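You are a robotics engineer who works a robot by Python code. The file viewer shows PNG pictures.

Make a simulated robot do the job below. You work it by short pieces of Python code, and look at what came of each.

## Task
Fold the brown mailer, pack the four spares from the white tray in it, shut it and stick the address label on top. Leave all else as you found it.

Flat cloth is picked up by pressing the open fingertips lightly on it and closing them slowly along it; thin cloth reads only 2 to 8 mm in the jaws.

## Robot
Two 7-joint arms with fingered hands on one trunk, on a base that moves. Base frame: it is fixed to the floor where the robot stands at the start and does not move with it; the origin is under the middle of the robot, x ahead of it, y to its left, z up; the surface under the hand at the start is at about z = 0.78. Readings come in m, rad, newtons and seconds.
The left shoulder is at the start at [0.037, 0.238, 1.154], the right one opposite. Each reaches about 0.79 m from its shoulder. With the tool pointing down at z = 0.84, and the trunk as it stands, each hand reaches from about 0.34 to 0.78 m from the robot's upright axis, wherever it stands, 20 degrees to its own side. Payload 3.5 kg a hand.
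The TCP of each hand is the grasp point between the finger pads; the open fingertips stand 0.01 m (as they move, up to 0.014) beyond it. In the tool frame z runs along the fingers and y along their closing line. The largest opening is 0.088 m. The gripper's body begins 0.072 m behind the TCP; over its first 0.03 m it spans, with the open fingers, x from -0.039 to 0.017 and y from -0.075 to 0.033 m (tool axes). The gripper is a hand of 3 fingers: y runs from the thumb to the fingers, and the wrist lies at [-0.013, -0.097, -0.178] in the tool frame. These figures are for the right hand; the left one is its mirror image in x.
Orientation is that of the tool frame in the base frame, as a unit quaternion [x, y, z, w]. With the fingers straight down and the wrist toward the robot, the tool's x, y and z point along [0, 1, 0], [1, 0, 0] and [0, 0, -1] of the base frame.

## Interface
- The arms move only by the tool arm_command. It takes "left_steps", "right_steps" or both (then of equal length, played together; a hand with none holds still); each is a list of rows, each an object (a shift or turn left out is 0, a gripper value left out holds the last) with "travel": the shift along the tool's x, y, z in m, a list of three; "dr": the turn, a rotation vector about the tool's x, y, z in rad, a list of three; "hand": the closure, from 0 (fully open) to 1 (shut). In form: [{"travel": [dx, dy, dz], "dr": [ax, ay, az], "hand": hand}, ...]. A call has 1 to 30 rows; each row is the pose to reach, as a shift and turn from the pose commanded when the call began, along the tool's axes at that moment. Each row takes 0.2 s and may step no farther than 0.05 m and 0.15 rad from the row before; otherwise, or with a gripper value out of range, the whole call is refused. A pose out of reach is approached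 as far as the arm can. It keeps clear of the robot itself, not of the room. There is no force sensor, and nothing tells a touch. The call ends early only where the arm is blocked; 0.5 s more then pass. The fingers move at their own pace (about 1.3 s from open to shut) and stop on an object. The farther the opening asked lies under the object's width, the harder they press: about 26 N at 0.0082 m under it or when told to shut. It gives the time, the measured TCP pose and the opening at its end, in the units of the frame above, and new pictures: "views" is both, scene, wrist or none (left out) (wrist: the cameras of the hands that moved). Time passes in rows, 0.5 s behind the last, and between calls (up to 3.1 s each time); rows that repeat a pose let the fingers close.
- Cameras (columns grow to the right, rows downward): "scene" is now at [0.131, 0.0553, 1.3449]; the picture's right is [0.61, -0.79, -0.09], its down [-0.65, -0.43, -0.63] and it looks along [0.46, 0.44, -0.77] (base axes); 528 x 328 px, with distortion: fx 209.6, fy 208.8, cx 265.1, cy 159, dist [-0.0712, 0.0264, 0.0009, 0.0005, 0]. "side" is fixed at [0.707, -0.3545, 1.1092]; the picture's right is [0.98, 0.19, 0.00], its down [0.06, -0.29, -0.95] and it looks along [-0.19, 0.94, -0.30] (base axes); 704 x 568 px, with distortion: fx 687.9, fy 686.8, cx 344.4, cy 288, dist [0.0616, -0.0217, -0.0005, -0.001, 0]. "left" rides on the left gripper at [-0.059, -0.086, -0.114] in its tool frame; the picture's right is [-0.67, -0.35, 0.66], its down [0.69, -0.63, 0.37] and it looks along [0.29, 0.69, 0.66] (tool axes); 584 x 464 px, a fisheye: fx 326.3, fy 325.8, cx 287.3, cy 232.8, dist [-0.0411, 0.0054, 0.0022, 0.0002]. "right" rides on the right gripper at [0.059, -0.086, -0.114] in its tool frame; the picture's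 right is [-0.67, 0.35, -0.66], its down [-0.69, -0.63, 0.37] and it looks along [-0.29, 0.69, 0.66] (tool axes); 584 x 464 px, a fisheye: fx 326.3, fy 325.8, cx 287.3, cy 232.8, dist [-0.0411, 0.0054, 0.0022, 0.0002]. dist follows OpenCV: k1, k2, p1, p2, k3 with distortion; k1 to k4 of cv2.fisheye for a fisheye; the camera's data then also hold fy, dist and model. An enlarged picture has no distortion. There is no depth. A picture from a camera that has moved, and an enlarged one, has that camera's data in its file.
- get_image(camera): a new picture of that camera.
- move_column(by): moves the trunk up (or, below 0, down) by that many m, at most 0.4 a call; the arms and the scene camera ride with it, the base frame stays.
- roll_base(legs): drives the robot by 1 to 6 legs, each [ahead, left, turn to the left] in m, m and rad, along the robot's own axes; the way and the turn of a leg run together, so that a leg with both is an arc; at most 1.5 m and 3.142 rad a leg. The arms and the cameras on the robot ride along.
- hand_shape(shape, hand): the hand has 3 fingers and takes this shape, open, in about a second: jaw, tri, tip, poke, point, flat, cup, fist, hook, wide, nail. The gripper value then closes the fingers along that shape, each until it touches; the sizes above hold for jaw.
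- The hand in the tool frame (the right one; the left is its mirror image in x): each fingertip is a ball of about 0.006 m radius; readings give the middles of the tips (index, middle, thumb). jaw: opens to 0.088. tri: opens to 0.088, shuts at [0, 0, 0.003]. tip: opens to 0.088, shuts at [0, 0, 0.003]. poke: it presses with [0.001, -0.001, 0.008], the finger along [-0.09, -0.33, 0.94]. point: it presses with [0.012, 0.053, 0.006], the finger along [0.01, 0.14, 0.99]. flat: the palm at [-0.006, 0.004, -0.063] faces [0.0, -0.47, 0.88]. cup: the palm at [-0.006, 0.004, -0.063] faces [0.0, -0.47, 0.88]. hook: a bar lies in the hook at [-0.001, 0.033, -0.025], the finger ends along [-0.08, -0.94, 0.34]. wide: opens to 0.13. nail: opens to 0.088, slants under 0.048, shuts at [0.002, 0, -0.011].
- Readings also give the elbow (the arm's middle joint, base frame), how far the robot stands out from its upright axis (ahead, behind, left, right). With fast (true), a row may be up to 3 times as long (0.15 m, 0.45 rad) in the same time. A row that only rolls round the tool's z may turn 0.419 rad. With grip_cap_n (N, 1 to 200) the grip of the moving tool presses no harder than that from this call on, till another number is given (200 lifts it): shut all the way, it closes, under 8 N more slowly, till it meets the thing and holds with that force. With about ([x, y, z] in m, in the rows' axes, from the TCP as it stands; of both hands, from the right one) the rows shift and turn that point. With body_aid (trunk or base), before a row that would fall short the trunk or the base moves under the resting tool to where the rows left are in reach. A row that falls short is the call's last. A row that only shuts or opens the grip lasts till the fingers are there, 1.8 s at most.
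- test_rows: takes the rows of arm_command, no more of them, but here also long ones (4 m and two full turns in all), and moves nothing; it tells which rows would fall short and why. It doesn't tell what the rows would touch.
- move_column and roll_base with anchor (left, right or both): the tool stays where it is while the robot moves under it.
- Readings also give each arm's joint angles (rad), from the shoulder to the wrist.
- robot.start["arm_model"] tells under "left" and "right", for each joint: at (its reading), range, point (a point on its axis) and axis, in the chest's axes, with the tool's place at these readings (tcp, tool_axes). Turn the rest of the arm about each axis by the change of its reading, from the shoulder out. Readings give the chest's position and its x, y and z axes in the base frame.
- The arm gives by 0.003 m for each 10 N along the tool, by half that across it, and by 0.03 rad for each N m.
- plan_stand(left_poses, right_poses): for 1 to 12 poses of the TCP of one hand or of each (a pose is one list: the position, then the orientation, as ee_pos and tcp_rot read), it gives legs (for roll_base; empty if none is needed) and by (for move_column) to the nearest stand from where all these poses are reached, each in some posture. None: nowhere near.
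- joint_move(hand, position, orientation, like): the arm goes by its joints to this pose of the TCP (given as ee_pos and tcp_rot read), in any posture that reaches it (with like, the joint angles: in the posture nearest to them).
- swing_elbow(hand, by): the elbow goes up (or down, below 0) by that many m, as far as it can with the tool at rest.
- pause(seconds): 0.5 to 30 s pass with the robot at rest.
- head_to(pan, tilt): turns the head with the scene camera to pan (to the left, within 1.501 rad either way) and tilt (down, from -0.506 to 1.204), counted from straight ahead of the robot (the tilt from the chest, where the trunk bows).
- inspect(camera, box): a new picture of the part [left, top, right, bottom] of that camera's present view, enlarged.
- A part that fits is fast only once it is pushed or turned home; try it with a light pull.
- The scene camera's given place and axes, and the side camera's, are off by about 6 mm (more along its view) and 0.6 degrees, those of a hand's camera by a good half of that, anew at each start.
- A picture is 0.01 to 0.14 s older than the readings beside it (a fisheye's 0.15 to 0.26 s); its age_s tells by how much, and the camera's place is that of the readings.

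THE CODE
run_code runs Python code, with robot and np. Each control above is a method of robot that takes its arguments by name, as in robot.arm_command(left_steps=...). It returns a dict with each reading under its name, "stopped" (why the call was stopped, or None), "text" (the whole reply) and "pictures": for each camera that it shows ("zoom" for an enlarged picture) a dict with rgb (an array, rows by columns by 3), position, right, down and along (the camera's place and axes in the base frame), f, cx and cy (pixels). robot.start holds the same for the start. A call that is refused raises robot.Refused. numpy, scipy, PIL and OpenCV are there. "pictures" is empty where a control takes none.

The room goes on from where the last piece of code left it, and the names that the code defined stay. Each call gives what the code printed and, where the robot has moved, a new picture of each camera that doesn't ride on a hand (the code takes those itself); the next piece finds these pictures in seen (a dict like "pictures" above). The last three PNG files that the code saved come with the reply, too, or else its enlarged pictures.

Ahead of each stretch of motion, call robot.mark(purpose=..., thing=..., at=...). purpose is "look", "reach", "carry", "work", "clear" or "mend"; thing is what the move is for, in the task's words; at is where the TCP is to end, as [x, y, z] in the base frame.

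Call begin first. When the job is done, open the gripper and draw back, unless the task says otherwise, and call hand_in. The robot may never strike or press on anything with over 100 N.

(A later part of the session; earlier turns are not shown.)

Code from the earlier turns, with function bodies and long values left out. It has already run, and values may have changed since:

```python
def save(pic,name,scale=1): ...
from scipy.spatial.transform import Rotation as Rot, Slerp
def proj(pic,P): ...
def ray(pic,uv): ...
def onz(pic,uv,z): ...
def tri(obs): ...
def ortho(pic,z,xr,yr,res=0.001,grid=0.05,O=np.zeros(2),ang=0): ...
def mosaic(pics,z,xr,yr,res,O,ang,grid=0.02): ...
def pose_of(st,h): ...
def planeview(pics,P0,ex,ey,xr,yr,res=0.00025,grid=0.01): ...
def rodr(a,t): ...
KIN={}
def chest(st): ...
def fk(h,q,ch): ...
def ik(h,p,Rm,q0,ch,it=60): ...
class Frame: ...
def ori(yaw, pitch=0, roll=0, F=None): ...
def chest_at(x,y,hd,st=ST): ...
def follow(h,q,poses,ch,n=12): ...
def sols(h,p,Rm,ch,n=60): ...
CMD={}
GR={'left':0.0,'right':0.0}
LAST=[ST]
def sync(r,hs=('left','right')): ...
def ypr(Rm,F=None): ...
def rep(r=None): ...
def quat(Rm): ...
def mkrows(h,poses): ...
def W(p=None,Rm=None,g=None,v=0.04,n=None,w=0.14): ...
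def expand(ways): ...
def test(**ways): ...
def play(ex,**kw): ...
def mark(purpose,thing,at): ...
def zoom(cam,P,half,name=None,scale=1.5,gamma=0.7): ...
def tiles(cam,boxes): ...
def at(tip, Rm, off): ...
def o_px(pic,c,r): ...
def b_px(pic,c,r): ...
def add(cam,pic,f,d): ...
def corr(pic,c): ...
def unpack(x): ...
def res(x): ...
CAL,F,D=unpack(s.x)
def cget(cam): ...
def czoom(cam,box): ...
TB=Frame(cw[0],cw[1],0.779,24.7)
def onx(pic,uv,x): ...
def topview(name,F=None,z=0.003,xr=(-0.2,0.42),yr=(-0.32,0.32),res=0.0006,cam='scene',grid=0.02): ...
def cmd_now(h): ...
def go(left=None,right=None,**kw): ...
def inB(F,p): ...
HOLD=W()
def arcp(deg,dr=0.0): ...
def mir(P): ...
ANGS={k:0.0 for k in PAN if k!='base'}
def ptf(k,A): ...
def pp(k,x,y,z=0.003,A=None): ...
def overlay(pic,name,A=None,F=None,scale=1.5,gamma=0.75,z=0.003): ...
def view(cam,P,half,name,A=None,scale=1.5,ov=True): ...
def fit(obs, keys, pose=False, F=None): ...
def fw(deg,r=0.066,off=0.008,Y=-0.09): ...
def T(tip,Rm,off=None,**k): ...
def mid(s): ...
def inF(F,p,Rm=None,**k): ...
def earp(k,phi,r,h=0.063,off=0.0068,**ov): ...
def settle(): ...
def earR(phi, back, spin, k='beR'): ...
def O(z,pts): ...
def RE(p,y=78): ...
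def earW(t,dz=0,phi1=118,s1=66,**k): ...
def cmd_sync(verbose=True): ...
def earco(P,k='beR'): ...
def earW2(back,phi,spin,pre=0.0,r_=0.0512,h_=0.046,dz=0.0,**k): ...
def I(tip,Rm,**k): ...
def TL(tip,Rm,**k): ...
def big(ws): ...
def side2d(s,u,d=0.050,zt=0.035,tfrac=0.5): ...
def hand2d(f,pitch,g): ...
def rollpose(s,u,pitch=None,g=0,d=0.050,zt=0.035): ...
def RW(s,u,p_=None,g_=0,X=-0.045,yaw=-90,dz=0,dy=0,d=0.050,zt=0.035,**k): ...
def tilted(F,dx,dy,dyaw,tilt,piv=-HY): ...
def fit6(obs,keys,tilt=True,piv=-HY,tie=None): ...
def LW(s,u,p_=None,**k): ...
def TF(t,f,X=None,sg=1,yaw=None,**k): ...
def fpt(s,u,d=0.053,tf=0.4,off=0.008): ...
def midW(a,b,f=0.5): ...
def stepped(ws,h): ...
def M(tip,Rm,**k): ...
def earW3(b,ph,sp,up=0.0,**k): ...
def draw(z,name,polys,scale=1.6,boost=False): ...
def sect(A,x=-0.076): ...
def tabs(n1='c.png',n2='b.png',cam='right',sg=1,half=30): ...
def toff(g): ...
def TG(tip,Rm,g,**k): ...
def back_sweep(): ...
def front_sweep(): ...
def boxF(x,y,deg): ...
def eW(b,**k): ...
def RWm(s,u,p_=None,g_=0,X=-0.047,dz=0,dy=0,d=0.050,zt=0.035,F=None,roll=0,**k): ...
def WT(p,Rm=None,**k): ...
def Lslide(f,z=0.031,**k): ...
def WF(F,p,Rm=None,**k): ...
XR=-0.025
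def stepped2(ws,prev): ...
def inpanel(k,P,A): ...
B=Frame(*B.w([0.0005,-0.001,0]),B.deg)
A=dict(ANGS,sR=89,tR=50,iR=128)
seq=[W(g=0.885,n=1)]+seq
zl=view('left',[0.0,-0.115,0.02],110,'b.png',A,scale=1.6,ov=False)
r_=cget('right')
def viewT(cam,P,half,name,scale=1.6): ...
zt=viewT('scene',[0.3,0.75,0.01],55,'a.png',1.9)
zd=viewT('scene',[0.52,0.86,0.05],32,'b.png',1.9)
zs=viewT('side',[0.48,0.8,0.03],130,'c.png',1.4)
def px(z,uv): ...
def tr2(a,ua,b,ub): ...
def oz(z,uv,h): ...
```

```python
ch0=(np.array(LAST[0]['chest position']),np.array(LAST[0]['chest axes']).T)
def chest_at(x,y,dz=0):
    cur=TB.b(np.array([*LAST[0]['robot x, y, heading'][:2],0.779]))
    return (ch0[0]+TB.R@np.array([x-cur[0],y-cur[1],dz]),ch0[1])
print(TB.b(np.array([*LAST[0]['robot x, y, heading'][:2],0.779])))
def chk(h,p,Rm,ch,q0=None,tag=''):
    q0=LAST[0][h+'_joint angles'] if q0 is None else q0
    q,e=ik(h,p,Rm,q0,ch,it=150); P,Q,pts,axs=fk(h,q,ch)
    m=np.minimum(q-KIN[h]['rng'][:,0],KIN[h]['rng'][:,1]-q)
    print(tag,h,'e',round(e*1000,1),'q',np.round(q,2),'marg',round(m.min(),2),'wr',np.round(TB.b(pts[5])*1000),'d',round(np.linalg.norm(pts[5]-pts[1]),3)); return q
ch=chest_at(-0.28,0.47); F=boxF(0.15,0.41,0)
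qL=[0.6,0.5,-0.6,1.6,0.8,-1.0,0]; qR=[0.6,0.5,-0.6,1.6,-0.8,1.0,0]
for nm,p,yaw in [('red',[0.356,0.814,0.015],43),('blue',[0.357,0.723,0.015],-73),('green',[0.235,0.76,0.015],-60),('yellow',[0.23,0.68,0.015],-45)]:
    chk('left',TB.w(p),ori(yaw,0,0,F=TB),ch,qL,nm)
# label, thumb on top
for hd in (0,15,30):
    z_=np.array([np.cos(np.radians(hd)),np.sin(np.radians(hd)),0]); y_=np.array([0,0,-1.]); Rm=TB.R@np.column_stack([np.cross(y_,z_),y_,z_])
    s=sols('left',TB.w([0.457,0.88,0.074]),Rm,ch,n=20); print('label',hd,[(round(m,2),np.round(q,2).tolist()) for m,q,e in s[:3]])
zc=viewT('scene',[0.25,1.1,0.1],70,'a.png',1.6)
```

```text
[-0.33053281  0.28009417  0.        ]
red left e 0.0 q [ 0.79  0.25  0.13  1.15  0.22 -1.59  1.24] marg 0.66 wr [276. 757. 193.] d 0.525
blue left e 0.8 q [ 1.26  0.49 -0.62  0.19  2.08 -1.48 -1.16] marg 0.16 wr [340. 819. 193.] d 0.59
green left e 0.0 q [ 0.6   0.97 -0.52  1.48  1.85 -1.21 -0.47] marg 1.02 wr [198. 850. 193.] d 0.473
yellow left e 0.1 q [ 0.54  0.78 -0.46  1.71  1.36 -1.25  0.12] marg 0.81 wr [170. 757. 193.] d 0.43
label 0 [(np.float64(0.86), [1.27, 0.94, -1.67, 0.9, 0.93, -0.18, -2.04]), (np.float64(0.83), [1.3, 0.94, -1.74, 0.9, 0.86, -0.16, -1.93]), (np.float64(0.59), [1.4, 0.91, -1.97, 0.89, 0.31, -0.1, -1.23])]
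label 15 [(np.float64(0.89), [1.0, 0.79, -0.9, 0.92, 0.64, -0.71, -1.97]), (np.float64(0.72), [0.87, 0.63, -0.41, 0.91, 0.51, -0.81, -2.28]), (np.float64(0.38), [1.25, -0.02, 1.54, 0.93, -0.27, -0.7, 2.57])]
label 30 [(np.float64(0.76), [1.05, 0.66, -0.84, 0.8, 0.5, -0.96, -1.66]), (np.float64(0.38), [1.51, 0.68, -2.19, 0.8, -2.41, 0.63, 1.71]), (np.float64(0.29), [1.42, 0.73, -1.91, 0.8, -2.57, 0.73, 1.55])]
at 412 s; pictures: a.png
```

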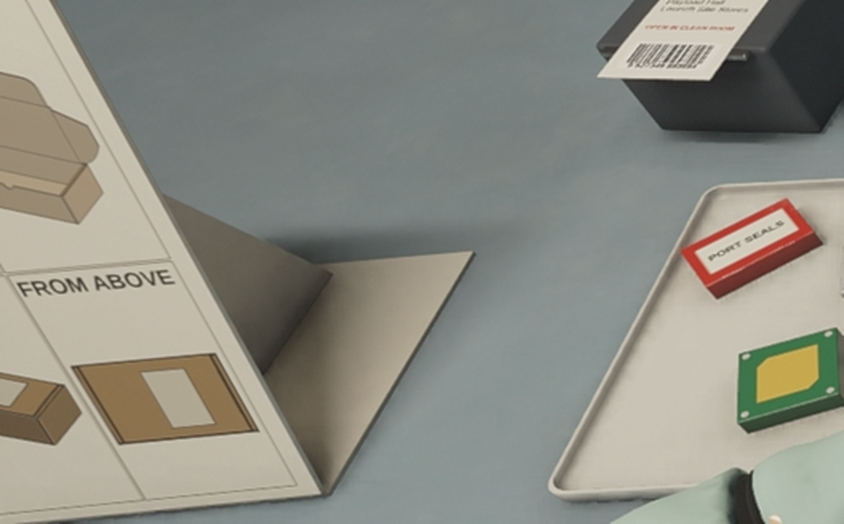

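```python
p0=TB.b(B.o); d0=B.deg-TB.deg; print(p0,d0)
def Rslide(f,**k):
    F=boxF(p0[0]+(0.15-p0[0])*f+0.012*np.sin(np.pi*f),p0[1]+(0.41-p0[1])*f,d0+(0-d0)*f)
    return WF(F,[-0.025,-0.1195,0.0185],ori(90+3*f,0,20.5,F=F),w=0.07,v=0.018,**k)
pl=B.b(CMD['left'][0])
Ll=[HOLD,W([pl[0],pl[1],0.012],n=1),W([0.025,0.042,0.115],ori(-50,0,0),v=0.04),WT([0.10,0.38,0.15],ori(-80,0,0,F=TB),g=0.9),WT([0.07,0.47,0.15],ori(-70,0,0,F=TB),g=0.7),WT([0.05,0.54,0.15],ori(-60,0,0,F=TB),g=0.5),HOLD,HOLD]
Rr=[Rslide(0,n=2),W(g=1.0,n=1),HOLD,HOLD,Rslide(0.15),Rslide(0.45),Rslide(0.8),Rslide(1.0)]
test(left=Ll,right=Rr)
mark('carry','mailer',B.b(Rr[-1]['p']))
go(left=Ll,right=Rr)
B=boxF(0.15,0.41,0)
z=view('scene',[0.0,0.0,0.1],130,'a.png',scale=1.8)
sd=cget('side'); overlay(sd,'b.png',scale=1.3); sd['scale']=1.3
r_=cget('right'); overlay(r_,'c.png',scale=1.6); r_['scale']=1.6
```

```text
[0.07954767 0.28877126 0.        ] -34.34394178966596
TEST rows 21 every row is in reach
left fingertips at the last pose, as now bent (base frame): [[0.182, 0.367, 0.928], [0.194, 0.375, 0.927], [0.191, 0.368, 0.929]]
right fingertips at the last pose, as now bent (base frame): [[0.354, 0.178, 0.797], [0.362, 0.189, 0.793], [0.363, 0.164, 0.797]]
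left B [-168.9  192.7  149.5] ypr [-25.6  -0.    0.2] err [-2.8  1.9 -0.5] [ 0.2 -0.   0.1] gap 0.042 q [ 0.46  1.62 -0.48  2.27  1.92 -0.9  -0.08]
    tipsB [[-146.9, 176.2, 146.1], [-139.4, 188.7, 146.2], [-195.2, 205.3, 146.6]] tool [[-5.4, 27.0, 3.4], [9.1, 28.3, 3.3], [0.0, -29.2, 2.9]]
right B [37.1 28.4 19.9] ypr [127.3  -0.2  20.6] err [0.6 1.3 1.4] [-0.2 -0.  -0. ] gap 0.0079 q [ 1.22  0.46 -1.23  1.14  2.32 -1.33 -0.47]
    tipsB [[28.1, 31.0, 19.1], [38.2, 39.6, 15.8], [39.5, 21.0, 19.0]] tool [[5.0, 7.6, 2.7], [-8.6, 8.3, 1.1], [2.1, -7.3, 1.8]]
at 417 s; pictures: scene, side, a.png, b.png, c.png
```

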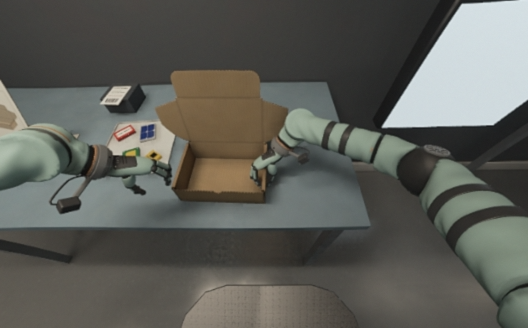

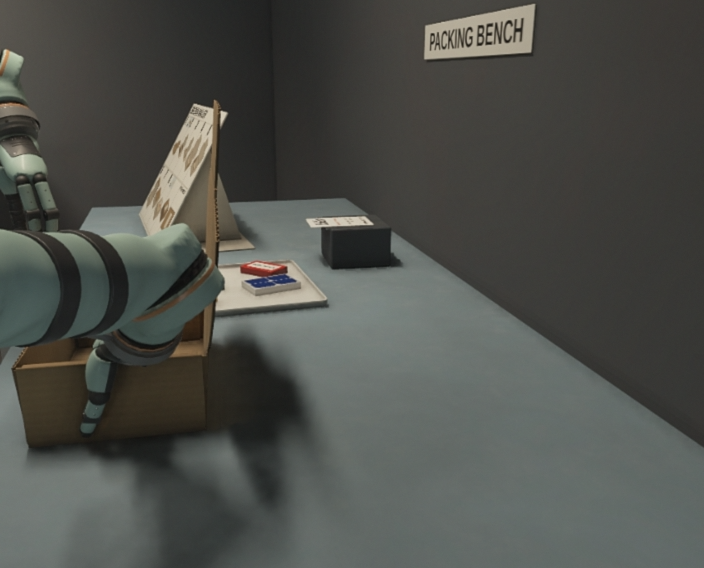

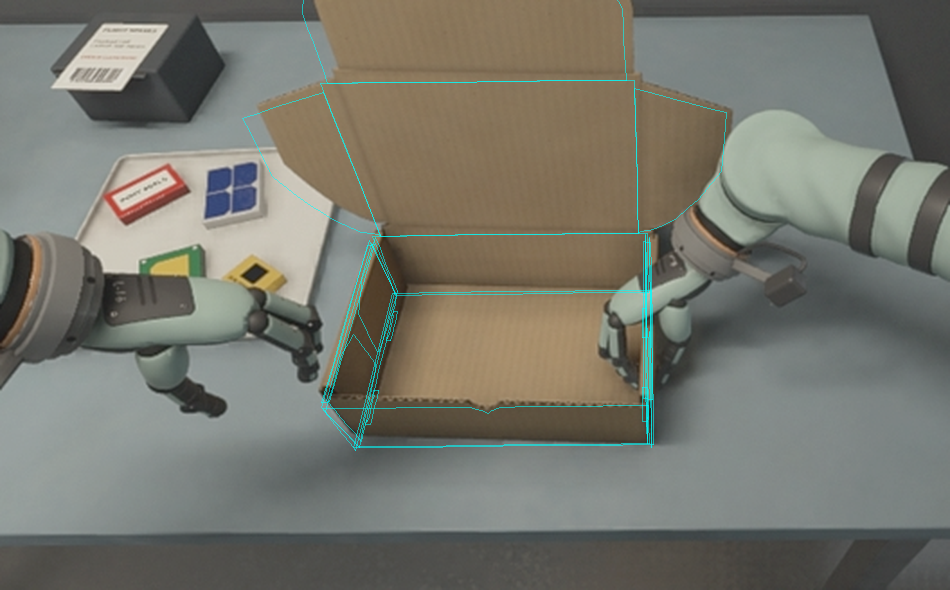

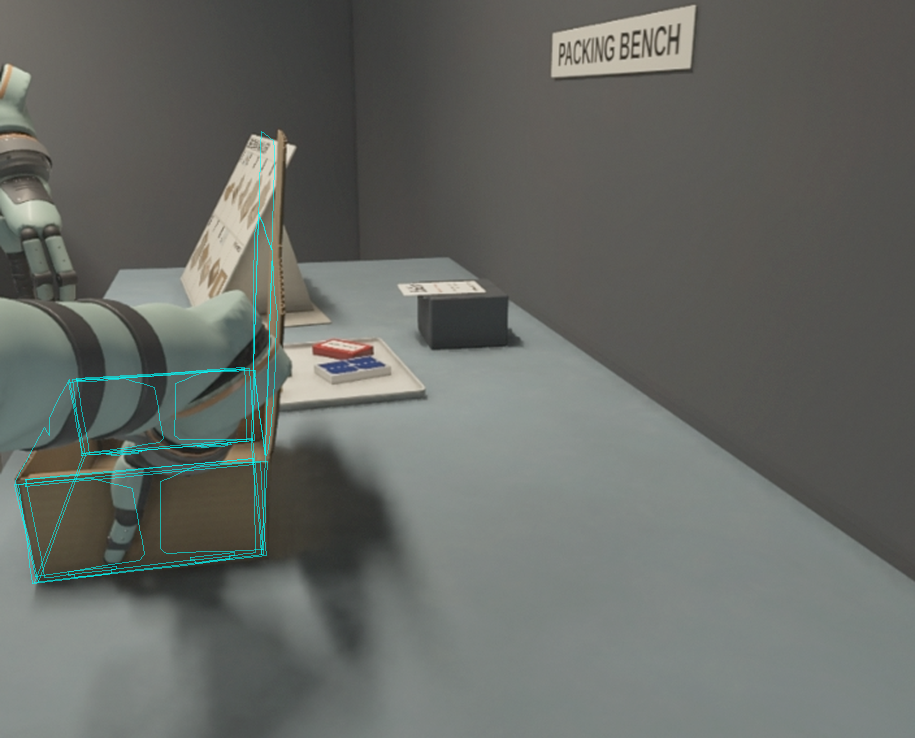

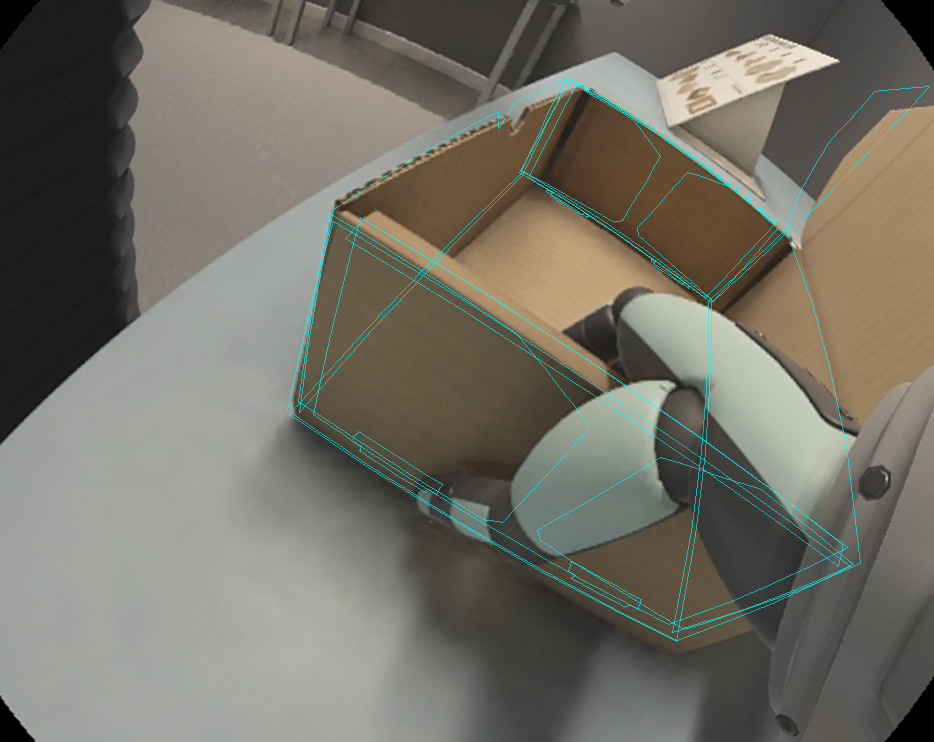

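```python
ob=O(z,[(322,391,'front',-0.1565,0.12,0.0015),(646,404,'front',-0.1565,-0.12,0.0015),(257,105,'dL',0.2803,0.1804,0.0015),(732,110,'dR',0.2803,-0.1804,0.0015),(650,444,'base',-0.0805,-0.1235,0),(356,436,'base',-0.0805,0.1235,0)])
ob+=O(sd,[(36,580,'base',-0.0805,-0.1245,0),(267,554,'base',0.0805,-0.1245,0)])
A,G=fit(ob,['front','back'],pose=True); B=G; print(TB.b(B.o),B.deg-TB.deg); ANGS.update(front=A['front'],back=A['back'])
pr=B.b(CMD['right'][0]); print(pr, ypr(CMD['right'][1]))
Rr=[W(pr+[0,0,0.002],ori(92,0,20),n=1),W(g=0.6,n=1),W([pr[0],-0.121,0.04],ori(90,0,14),g=0.5,v=0.02),W([pr[0]-0.005,-0.122,0.11],ori(88,0,4),v=0.03),W([-0.045,-0.15,0.15],ori(75,0,0)),W([-0.06,-0.19,0.16],ori(60,0,0))]
test(right=Rr)
mark('clear','mailer',B.b(Rr[-1]['p']))
go(right=Rr[:2]); go(right=Rr[2:])
z=view('scene',[0.0,0.0,0.05],70,'a.png',scale=1.8)
zl=view('left',[0.0,-0.115,0.03],70,'b.png',scale=1.6,ov=False); draw(zl,'b.png',[],scale=1.6,boost=True)
zr=view('right',[0.0,0.0,0.03],200,'c.png',scale=1.6)
```

```text
fit {'front': np.float64(88.0), 'back': np.float64(84.3)} pose [ 7.3  0.5 -2.5] res [ 0.   1.1 -1.9 -1.1 -0.8 -1.1 -0.7  0.6 -0.8  1.  -1.4  0.6  0.4  3.
  1.6  4.8]
[0.15726589 0.41048299 0.        ] -2.4698249355341524
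[-0.02706546 -0.12126198  0.0185    ] [95.5 -0.  20.5]
TEST rows 10 every row is in reach
right fingertips at the last pose, as now bent (base frame): [[0.352, 0.106, 0.936], [0.365, 0.104, 0.938], [0.353, 0.09, 0.937]]
left B [-113.8  128.   149.3] ypr [-57.5  -0.1   0.1] err [-1.1  3.2 -0.7] [0.1 0.  0.1] gap 0.042 q [ 0.46  1.62 -0.48  2.27  1.92 -0.9  -0.08]
    tipsB [[-103.9, 102.3, 145.8], [-90.9, 109.0, 146.0], [-129.5, 152.6, 146.5]] tool [[-5.4, 27.0, 3.4], [9.1, 28.3, 3.3], [0.0, -29.2, 2.9]]
right B [ -26.9 -122.6   22.1] ypr [92.   0.1 20.1] err [ 0.2 -1.4  1.6] [0.1 0.1 0. ] gap 0.0355 q [ 1.21  0.51 -1.23  1.23  2.27 -1.25 -0.41]
    tipsB [[-33.0, -99.6, 20.9], [-20.3, -99.1, 16.2], [-26.1, -145.8, 19.9]] tool [[4.6, 23.2, 3.0], [-9.0, 23.3, 3.0], [-0.7, -23.2, 2.1]]
left B [-113.7  127.8  149.2] ypr [-57.5  -0.1   0.1] err [-0.9  3.  -0.8] [0.1 0.  0.1] gap 0.042 q [ 0.47  1.62 -0.48  2.27  1.93 -0.9  -0.08]
    tipsB [[-103.7, 102.2, 145.7], [-90.8, 108.9, 145.9], [-129.4, 152.4, 146.4]] tool [[-5.4, 27.0, 3.4], [9.1, 28.3, 3.3], [0.0, -29.2, 2.9]]
right B [ -60.5 -190.4  160.4] ypr [59.9  0.  -0.1] err [-0.5 -0.4  0.4] [-0.1 -0.1 -0.1] gap 0.0432 q [ 1.44  1.08 -1.32  2.21  1.42 -1.01  0.85]
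    tipsB [[-50.3, -163.2, 157.1], [-39.3, -171.0, 157.5], [-74.4, -214.2, 159.3]] tool [[4.8, 28.6, 3.3], [-8.6, 27.4, 2.9], [0.1, -27.6, 1.1]]
at 421 s; pictures: scene, side, a.png, b.png, c.png
```

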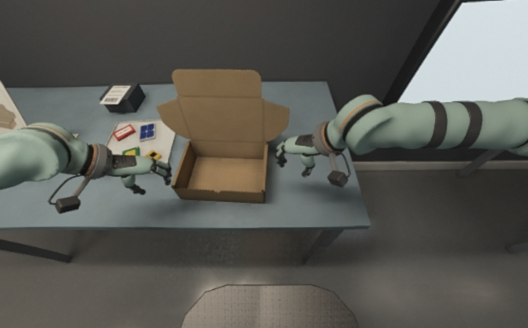

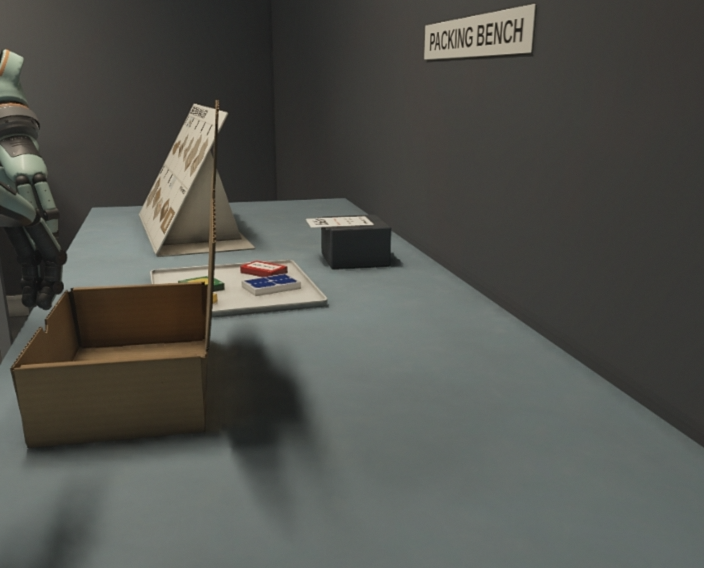

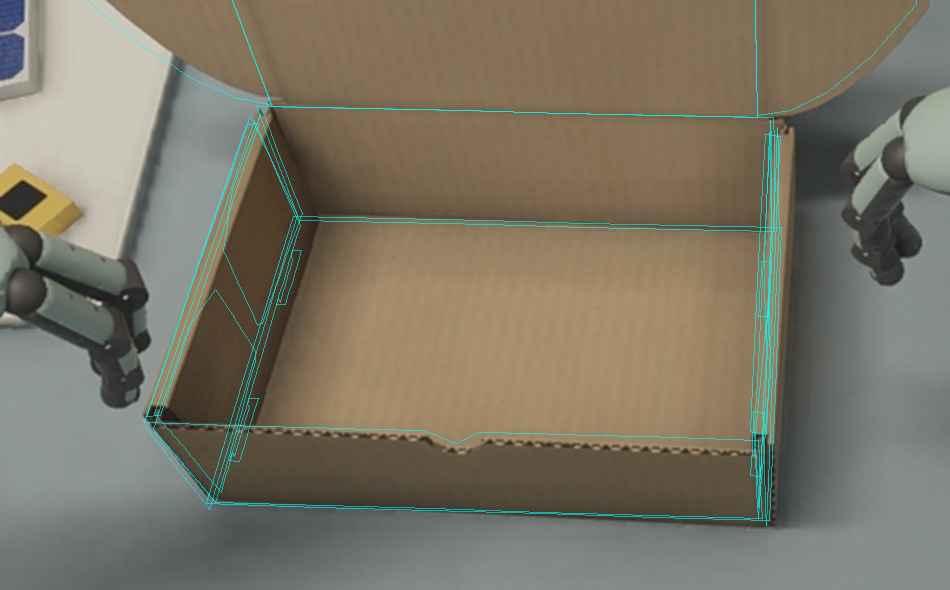

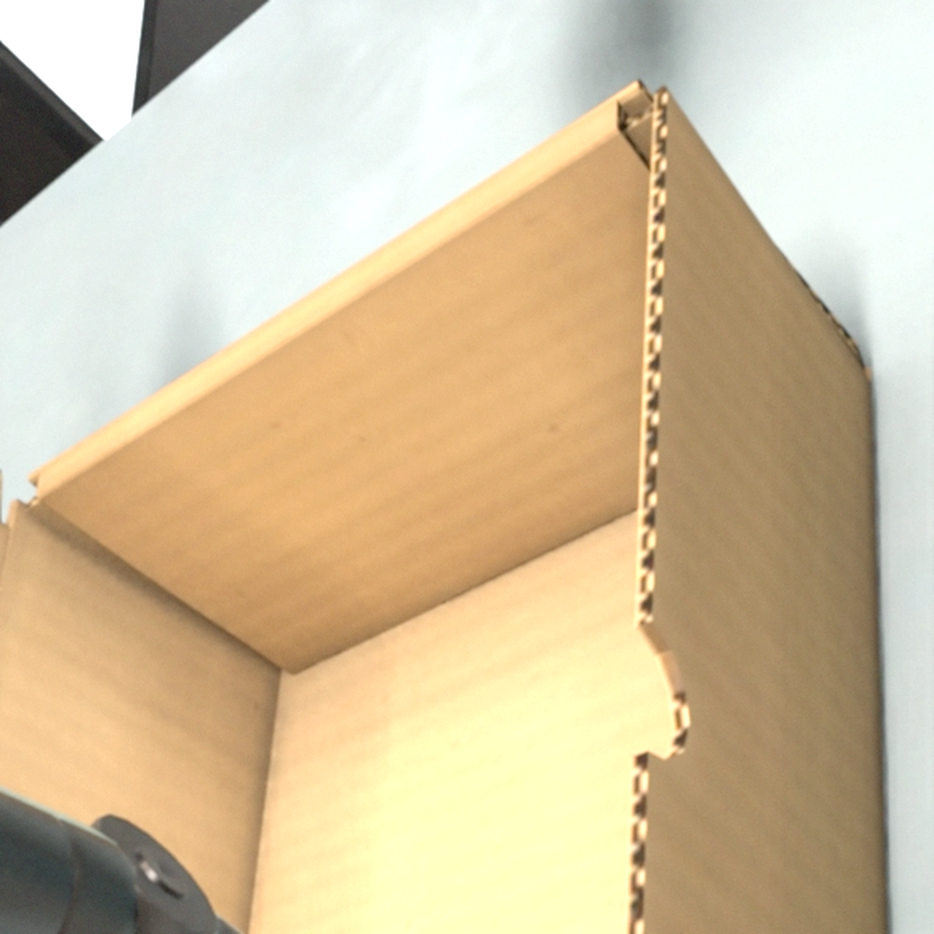

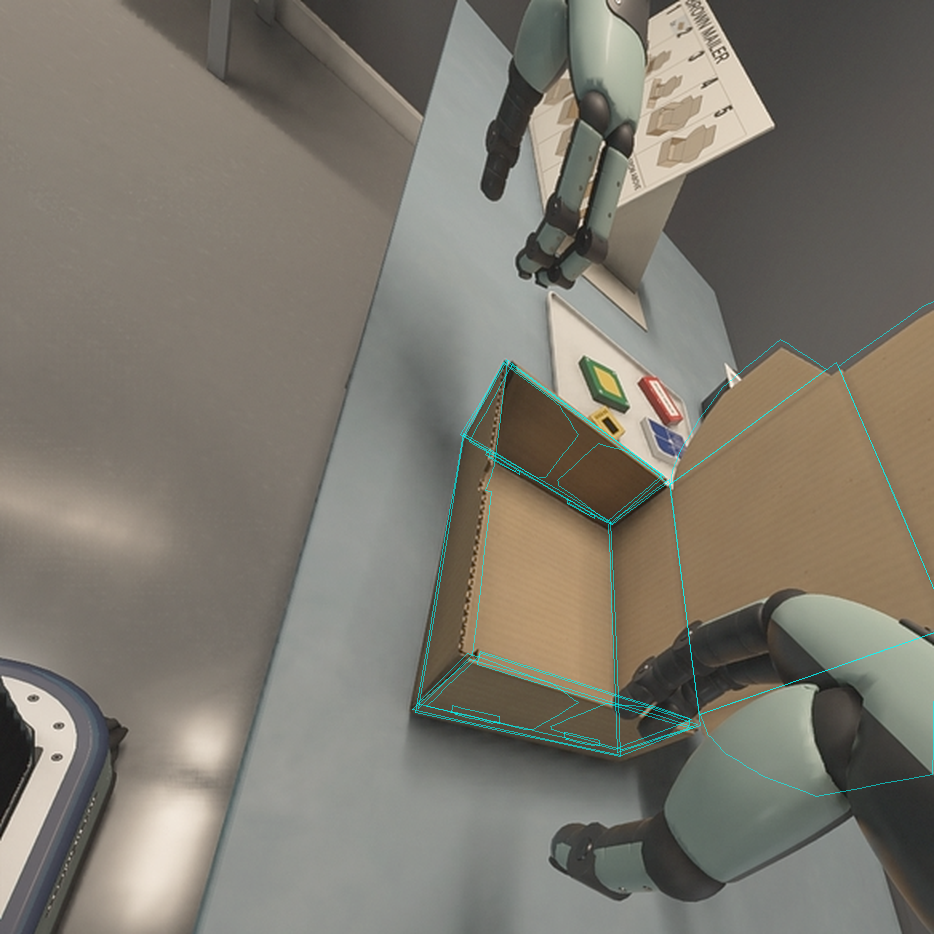

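```python
robot.mark(purpose='reach',thing='spares in the white tray',at=TB.w([0.105,0.73,0.15]).tolist())
r=robot.roll_base(legs=[[0.055,0.19,0.004]],anchor='right'); LAST[0]=r
print(r['stopped']); sync(r,('left','right')); cmd_sync(); rep(r); print(TB.b(np.array([*r['robot x, y, heading'][:2],0.779])),r['robot x, y, heading'][2])
zt2=viewT('scene',[0.3,0.75,0.01],60,'a.png',1.9)
z=view('scene',[0.0,0.0,0.1],130,'b.png',scale=1.8)
zl=viewT('left',[0.28,0.75,0.01],200,'c.png',1.6)
```

```text
None
rebased left [ 0.5 -0.2  1. ] 0.2 resid 0.8
rebased right [ 0.4  0.6 -1.5] 0.13 resid 1.1
left B [-66.5 311.7 149.1] ypr [-57.2  -0.2   0.1] err [-0.5  0.2 -1. ] [ 0.   0.2 -0.1] gap 0.042 q [ 0.47  1.62 -0.48  2.27  1.93 -0.9  -0.08]
    tipsB [[-56.4, 286.1, 145.6], [-43.5, 292.9, 145.7], [-82.3, 336.3, 146.3]] tool [[-5.4, 27.0, 3.4], [9.1, 28.3, 3.3], [0.0, -29.2, 2.9]]
right B [ -60.2 -199.9  161.1] ypr [60.1 -0.1 -0.1] err [-0.4 -0.6  1.5] [-0.1  0.1 -0. ] gap 0.0432 q [ 1.18  1.81 -1.29  2.38  1.87 -0.64 -0.06]
    tipsB [[-50.1, -172.7, 157.7], [-39.1, -180.4, 158.2], [-74.0, -223.8, 160.1]] tool [[4.8, 28.6, 3.3], [-8.6, 27.4, 2.9], [0.1, -27.6, 1.1]]
[-0.27197201  0.46317383  0.        ] 0.426
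at 425 s; pictures: scene, side, a.png, b.png, c.png
```

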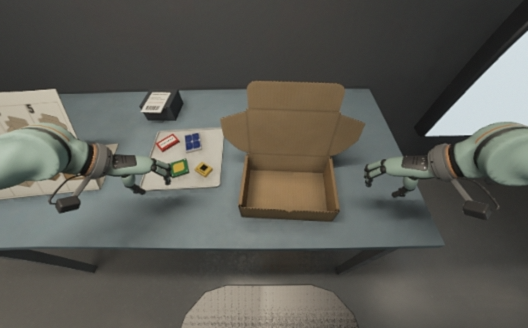

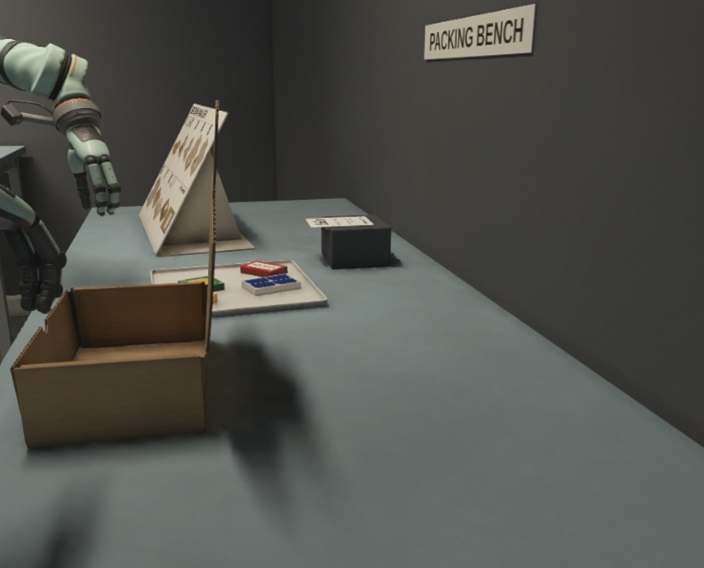

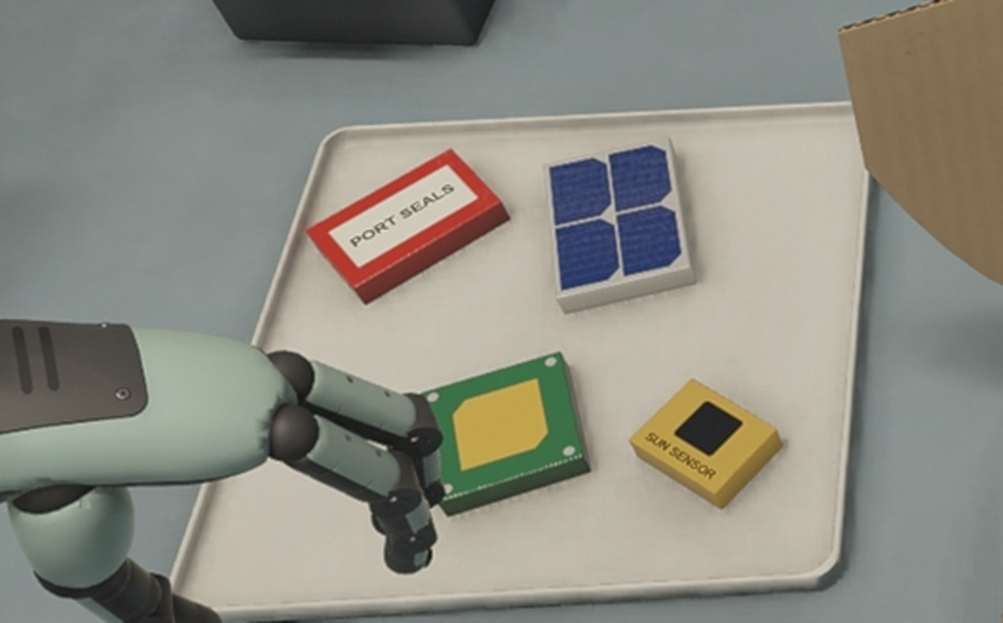

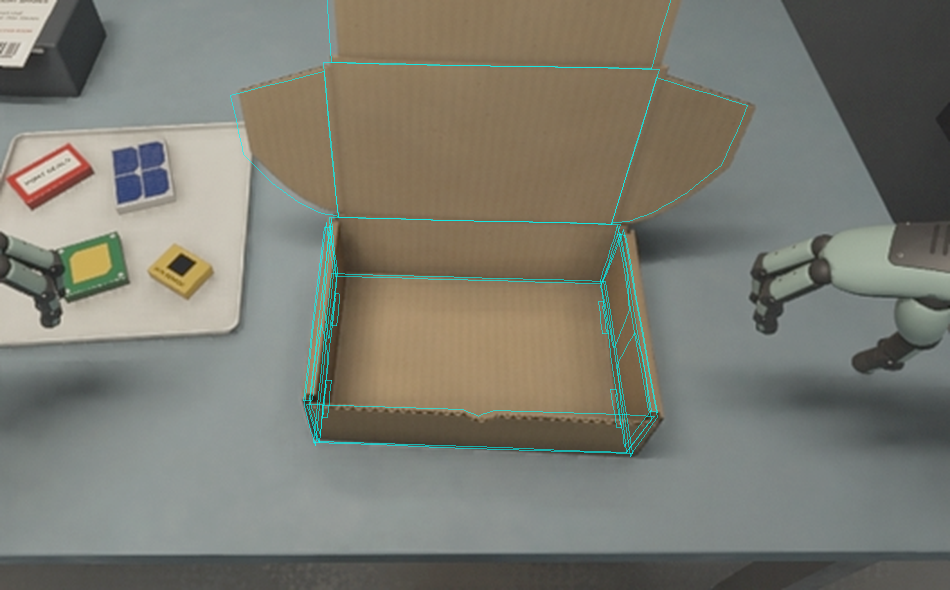

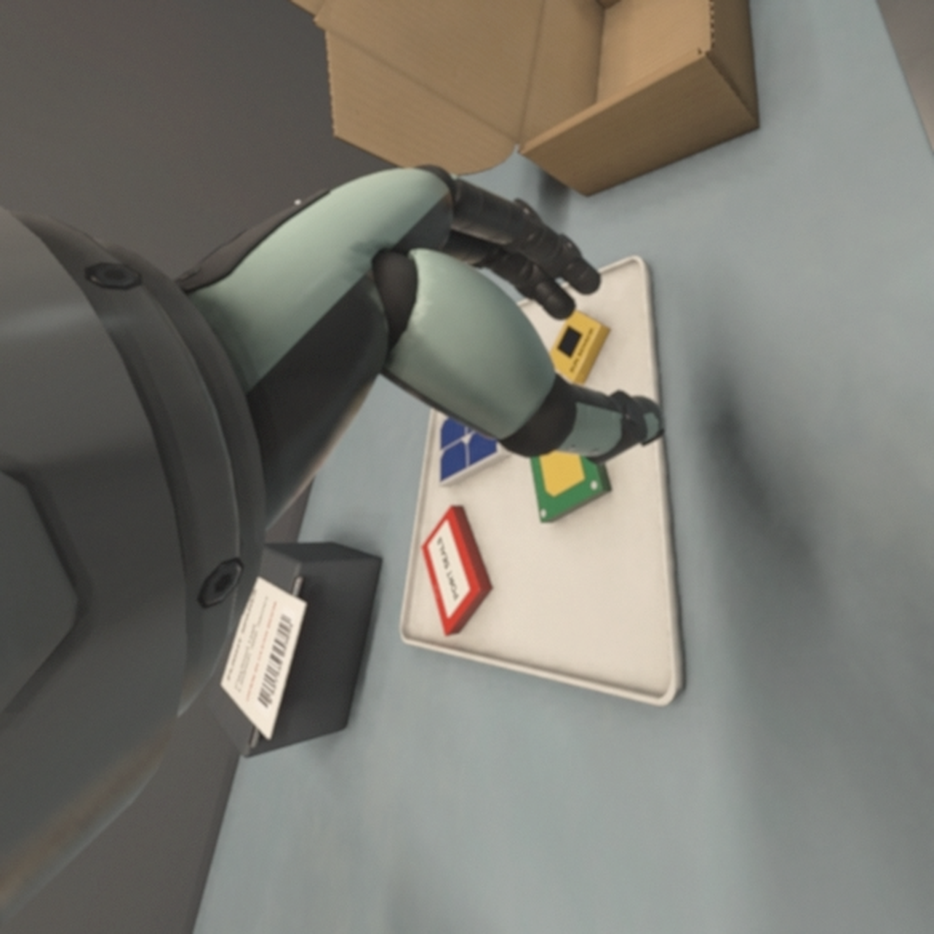

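```python
def rect(z,pts,h):
    P=np.array([TB.b(onz(z,px(z,uv),TB.o[2]+h)) for uv in pts])
    if len(P)==3: P=np.vstack([P,P[0]+P[2]-P[1]])
    e1=(P[1]-P[0]+P[2]-P[3])/2; e2=(P[2]-P[1]+P[3]-P[0])/2
    print(np.round(P.mean(0)*1000,1),'e1',round(np.linalg.norm(e1)*1000,1),round(np.degrees(np.arctan2(e1[1],e1[0])),1),'e2',round(np.linalg.norm(e2)*1000,1),round(np.degrees(np.arctan2(e2[1],e2[0])),1))
print('red'); rect(zt2,[(307,232),(452,149),(504,200),(362,290)],0.016); rect(zt,[(321,241),(481,161),(521,211),(361,294)],0.016); rect(zl,[(421,544),(454,506),(478,586),(446,633)],0.016)
print('blue'); rect(zt2,[(544,163),(669,138),(692,268),(557,297)],0.015); rect(zt,[(571,174),(703,150),(700,277),(561,303)],0.015)
print('green'); rect(zt2,[(563,351),(586,458),(440,502)],0.015); rect(zt,[(408,397),(556,357),(560,460),(406,500)],0.015)
print('yellow'); rect(zt2,[(693,379),(778,430),(718,494),(629,440)],0.016)
print(tr2(zt2,(718,494),zl,(603,326)),tr2(zt2,(778,430),zl,(576,311)),tr2(zt2,(629,440),zl,(576,381)),tr2(zt2,(722,509),zl,(611,330)))
print(tr2(zt,(408,397),zl,(542,521)),tr2(zt,(406,500),zl,(604,488)),tr2(zt,(423,516),zl,(611,489)))
print(tr2(zt2,(307,232),zl,(446,633)),tr2(zt2,(452,149),zl,(421,544)),tr2(zt2,(362,290),zl,(478,586)),tr2(zt2,(366,304),zl,(492,588)))
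ob=O(z,[(308,404,'front',-0.1565,0.12,0.0015),(658,422,'front',-0.1565,-0.12,0.0015),(238,90,'dL',0.2803,0.1804,0.0015),(755,103,'dR',0.2803,-0.1804,0.0015),(634,457,'base',-0.0805,-0.1245,0),(318,442,'base',-0.0805,0.1245,0),(482,421,'front',-0.1455,0,0.0015)])
ob+=O(zl,[(759,127,'base',-0.0805,0.1245,0),(587,195,'base',0.0805,0.1245,0),(335,134,'dL',0.2803,0.1804,0.0015)])
A,G=fit(ob,['front','back'],pose=True); B=G; print(TB.b(B.o),B.deg-TB.deg); ANGS.update(front=A['front'],back=A['back'])
```

```text
red
[355.2 813.   16. ] e1 68.8 -44.9 e2 44.8 -134.7
[355.6 813.5  16. ] e1 68.6 -46.1 e2 43.0 -136.2
[355.3 813.8  16. ] e1 44.1 -138.4 e2 66.3 132.8
blue
[356.2 723.5  15. ] e1 55.2 -74.5 e2 79.3 -163.0
[356.  723.1  15. ] e1 55.3 -75.4 e2 79.8 -163.4
green
[247.  745.6  15. ] e1 55.8 -158.5 e2 55.1 110.6
[245.9 745.6  15. ] e1 55.3 -69.8 e2 55.3 -158.5
yellow
[240.3 665.   16. ] e1 45.8 -123.2 e2 34.9 146.5
(array([214.5, 655.9,  13.5]), array([0.1, 0.4]), array([-0.2,  0. ])) (array([244.1, 637.4,  11.8]), array([0.3, 1.3]), array([-0.7,  0.1])) (array([236.8, 693.3,  16.5]), array([0.4, 1.5]), array([-0.9,  0.2])) (array([213.7, 656.5,   4.5]), array([-0. , -0.1]), array([ 0.1, -0. ]))
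(array([261.2, 781.2,  15.3]), array([0.1, 0.3]), array([-0.1,  0. ])) (array([210.3, 761.2,  15. ]), array([0.1, 0.9]), array([-0.6,  0. ])) (array([211.6, 761.2,   4.5]), array([-0.1, -0.7]), array([ 0.5, -0. ]))
(array([345.9, 853. ,  17.1]), array([0.1, 0.1]), array([-0.1,  0.1])) (array([393.6, 803.2,  17.6]), array([-0.1, -0.1]), array([ 0.1, -0.1])) (array([316. , 822. ,  16.3]), array([-1.1, -1.4]), array([ 1.2, -0.8])) (array([316.8, 824.7,   4.4]), array([-0.2, -0.2]), array([ 0.2, -0.1]))
fit {'front': np.float64(85.5), 'back': np.float64(84.5)} pose [ 2.4 -4.2 -0.8] res [ 1.7  1.   1.   0.1  1.3 -0.2  0.5  1.2  1.4 -0.2 -0.9 -0.5  0.3 -1.2
  1.7  1.9 -0.   3.   0.5  1.4]
[0.15948663 0.40619545 0.        ] -3.3154407325192565
at 425 s; pictures: none, as the robot has not moved
```

```python
from scipy.interpolate import PchipInterpolator
from scipy.spatial.transform import Slerp
def curve(h,ws,start=None,vend=None,w=0.13):
    # smooth path through waypoints; each waypoint's 'v' is the step size wanted on the way to it
    s0=start or dict(p=CMD[h][0],R=CMD[h][1],g=GR[h])
    P=[np.array(s0['p'])];Rs=[s0['R']];Gs=[s0['g']];t=[0.]
    for x in ws:
        P.append(P[-1] if x['p'] is None else x['p']);Rs.append(Rs[-1] if x['R'] is None else x['R']);Gs.append(Gs[-1] if x['g'] is None else x['g'])
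        t.append(t[-1]+max(np.linalg.norm(P[-1]-P[-2])/x['v'],Rot.from_matrix(Rs[-1]@Rs[-2].T).magnitude()/min(w,x['w']),0.3))
    f=PchipInterpolator(t,TB.b(np.array(P))); sl=Slerp(t,Rot.from_matrix(np.array(Rs)))
    n=int(np.ceil(t[-1]))
    while True:
        ts=np.linspace(0,t[-1],n+1); Q=TB.w(f(ts))
        if np.linalg.norm(np.diff(Q,axis=0),axis=1).max()<0.049: break
        n+=1
    out=[]; gl=Gs[0]
    for tt,q in zip(ts[1:],Q[1:]):
        g=float(np.interp(tt,t,Gs))
        if abs(g-gl)>=0.05 or tt==ts[-1] or abs(g-Gs[-1])<1e-9: gl=g
        out.append(dict(p=q,R=sl(min(tt,t[-1])).as_matrix(),g=gl,v=0.0499,w=0.149,n=1))
    return out
def gop(w): return float(np.clip(1-w/0.088,0,1))
SP=dict(blue=dict(c=(0.356,0.7233),hd=-74.5,w=0.055,roll=8,to=(0.027,-0.047),op=0.077),
        yellow=dict(c=(0.2405,0.665),hd=-33.5,w=0.035,roll=0,to=(-0.038,-0.045),op=0.058),
        green=dict(c=(0.2465,0.7456),hd=-69.5,w=0.055,roll=7,to=(0.034,0.037),op=0.077),
        red=dict(c=(0.3563,0.8123),hd=-46,w=0.068,roll=0,to=(-0.03,0.04),op=0.082))
ZG=0.0152
def pickpath(n,frombox=True):
    s=SP[n]; c=np.array(s['c']); Rg=ori(s['hd'],0,s['roll'],F=TB); ws=[]
    if frombox:
        p=B.b(CMD['left'][0]) if frombox is True else np.array(frombox)
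        ws+=[W([p[0],p[1],0.06],v=0.025),W([min(p[0],0.015),p[1]+0.012,0.108],v=0.035),W([-0.005,0.125,0.128],ori(-90+(s['hd']+90)*0.35,0,s['roll'],F=TB),g=gop(s['op']))]
        if c[0]>0.3: ws+=[WT([0.2,0.665,0.125],ori(-90+(s['hd']+90)*0.7,0,s['roll'],F=TB))]
    ws+=[WT([c[0]-0.008,c[1]-0.003,0.085],Rg,g=gop(s['op'])),WT([c[0],c[1],0.045],Rg,v=0.028),WT([c[0],c[1],ZG],Rg,v=0.013)]
    return ws
def placepath(n):
    s=SP[n]; c=np.array(s['c']); Rp=ori(-90,0,s['roll']); hd=s['hd']; to=s['to']; he=-90+B.deg-TB.deg
    ws=[WT([c[0],c[1],0.04],v=0.015)]
    if c[0]>0.3: ws+=[WT([0.29,c[1]-0.025,0.095],ori(hd+(he-hd)*0.2,0,s['roll'],F=TB),v=0.035),WT([0.195,0.645,0.125],ori(hd+(he-hd)*0.5,0,s['roll'],F=TB))]
    else: ws+=[WT([c[0]-0.025,c[1]-0.02,0.10],ori(hd+(he-hd)*0.25,0,s['roll'],F=TB),v=0.035)]
    ws+=[W([min(to[0],0.005),0.135,0.13],ori(hd+(he-hd)*0.75,0,s['roll'],F=TB)),W([to[0]-0.002,to[1]+0.008,0.105],Rp),W([to[0],to[1],0.05],Rp,v=0.028),W([to[0],to[1],ZG-0.0007],Rp,v=0.012)]
    return ws
prev=False; pre=[]
for n in SP:
    a=pickpath(n,prev); b=placepath(n)
    full=[dict(x) for x in a+b]
    print(n); test(left=big(full))
    prev=[*SP[n]['to'],ZG]
c1=curve('left',pickpath('blue',False)); print(len(c1)); print([np.round(TB.b(x['p'])*1000).tolist() for x in c1])
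```

```text
blue
TEST rows 10 every row is in reach
left fingertips at the last pose, as now bent (base frame): [[0.391, 0.232, 0.79], [0.405, 0.236, 0.792], [0.376, 0.286, 0.79]]
yellow
TEST rows 12 every row is in reach
left fingertips at the last pose, as now bent (base frame): [[0.33, 0.21, 0.79], [0.343, 0.214, 0.79], [0.314, 0.264, 0.79]]
green
TEST rows 12 every row is in reach
left fingertips at the last pose, as now bent (base frame): [[0.367, 0.313, 0.79], [0.381, 0.317, 0.792], [0.352, 0.367, 0.79]]
red
TEST rows 14 every row is in reach
left fingertips at the last pose, as now bent (base frame): [[0.306, 0.292, 0.791], [0.32, 0.296, 0.791], [0.291, 0.346, 0.791]]
13
[[153.0, 723.0, 149.0], [197.0, 722.0, 145.0], [236.0, 721.0, 139.0], [269.0, 721.0, 131.0], [297.0, 721.0, 122.0], [320.0, 720.0, 111.0], [337.0, 720.0, 99.0], [347.0, 720.0, 87.0], [353.0, 722.0, 68.0], [356.0, 723.0, 45.0], [356.0, 723.0, 32.0], [356.0, 723.0, 21.0], [356.0, 723.0, 15.0]]
at 425 s; pictures: scene, side
```

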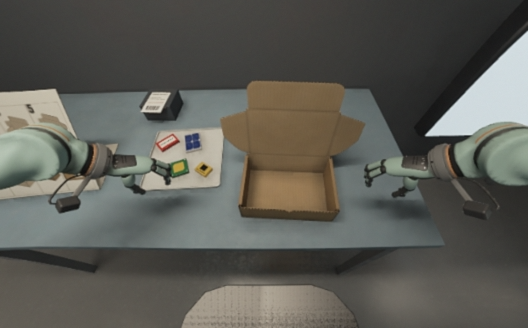

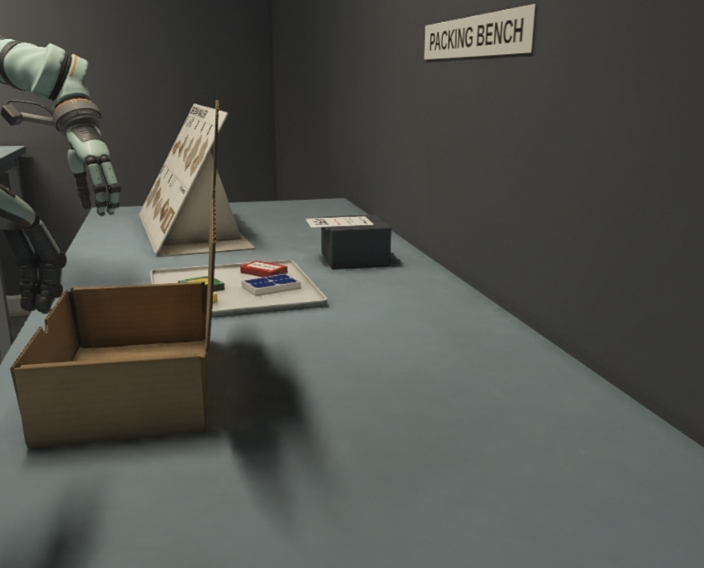

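```python
robot.mark(purpose='reach',thing='spare: blue solar panel',at=c1[-1]['p'].tolist())
go(left=c1,grip_cap_n=12)
zl=viewT('left',[0.356,0.723,0.01],140,'a.png',1.6)
zs=viewT('side',[0.356,0.723,0.02],70,'b.png',1.3)
r=LAST[0]; p,Q=pose_of(r,'left'); print(np.round(TB.b(p)*1000,1),np.round(TB.b(p+np.array(r['left_fingertips'])@Q.as_matrix().T)*1000,1))
```

```text
left B [177.4 326.1  14.3] ypr [-71.2  -0.1   7.8] err [-0.4 -1.8 -0.9] [0.  0.2 0. ] gap 0.0786 q [ 1.01  0.7  -0.65  0.83  1.98 -1.31 -0.98]
    tipsB [[187.5, 283.1, 9.5], [201.6, 287.8, 11.8], [163.1, 369.5, 10.7]] tool [[-5.0, 44.0, 4.1], [10.0, 44.1, 3.9], [-0.1, -45.7, 3.7]]
right B [ -59.8 -197.1  161.1] ypr [60.9 -0.1 -0.1] err [-0.4 -1.1  1.5] [-0.1  0.1 -0. ] gap 0.0432 q [ 1.18  1.81 -1.29  2.39  1.86 -0.64 -0.06]
    tipsB [[-50.1, -169.8, 157.7], [-38.9, -177.3, 158.2], [-73.3, -221.2, 160.1]] tool [[4.8, 28.6, 3.3], [-8.6, 27.4, 2.9], [0.1, -27.6, 1.1]]
[355.5 721.5  14.3] [[363.  677.9   9.5]
 [377.3 681.8  11.8]
 [343.7 765.7  10.7]]
at 428 s; pictures: scene, side, a.png, b.png
```

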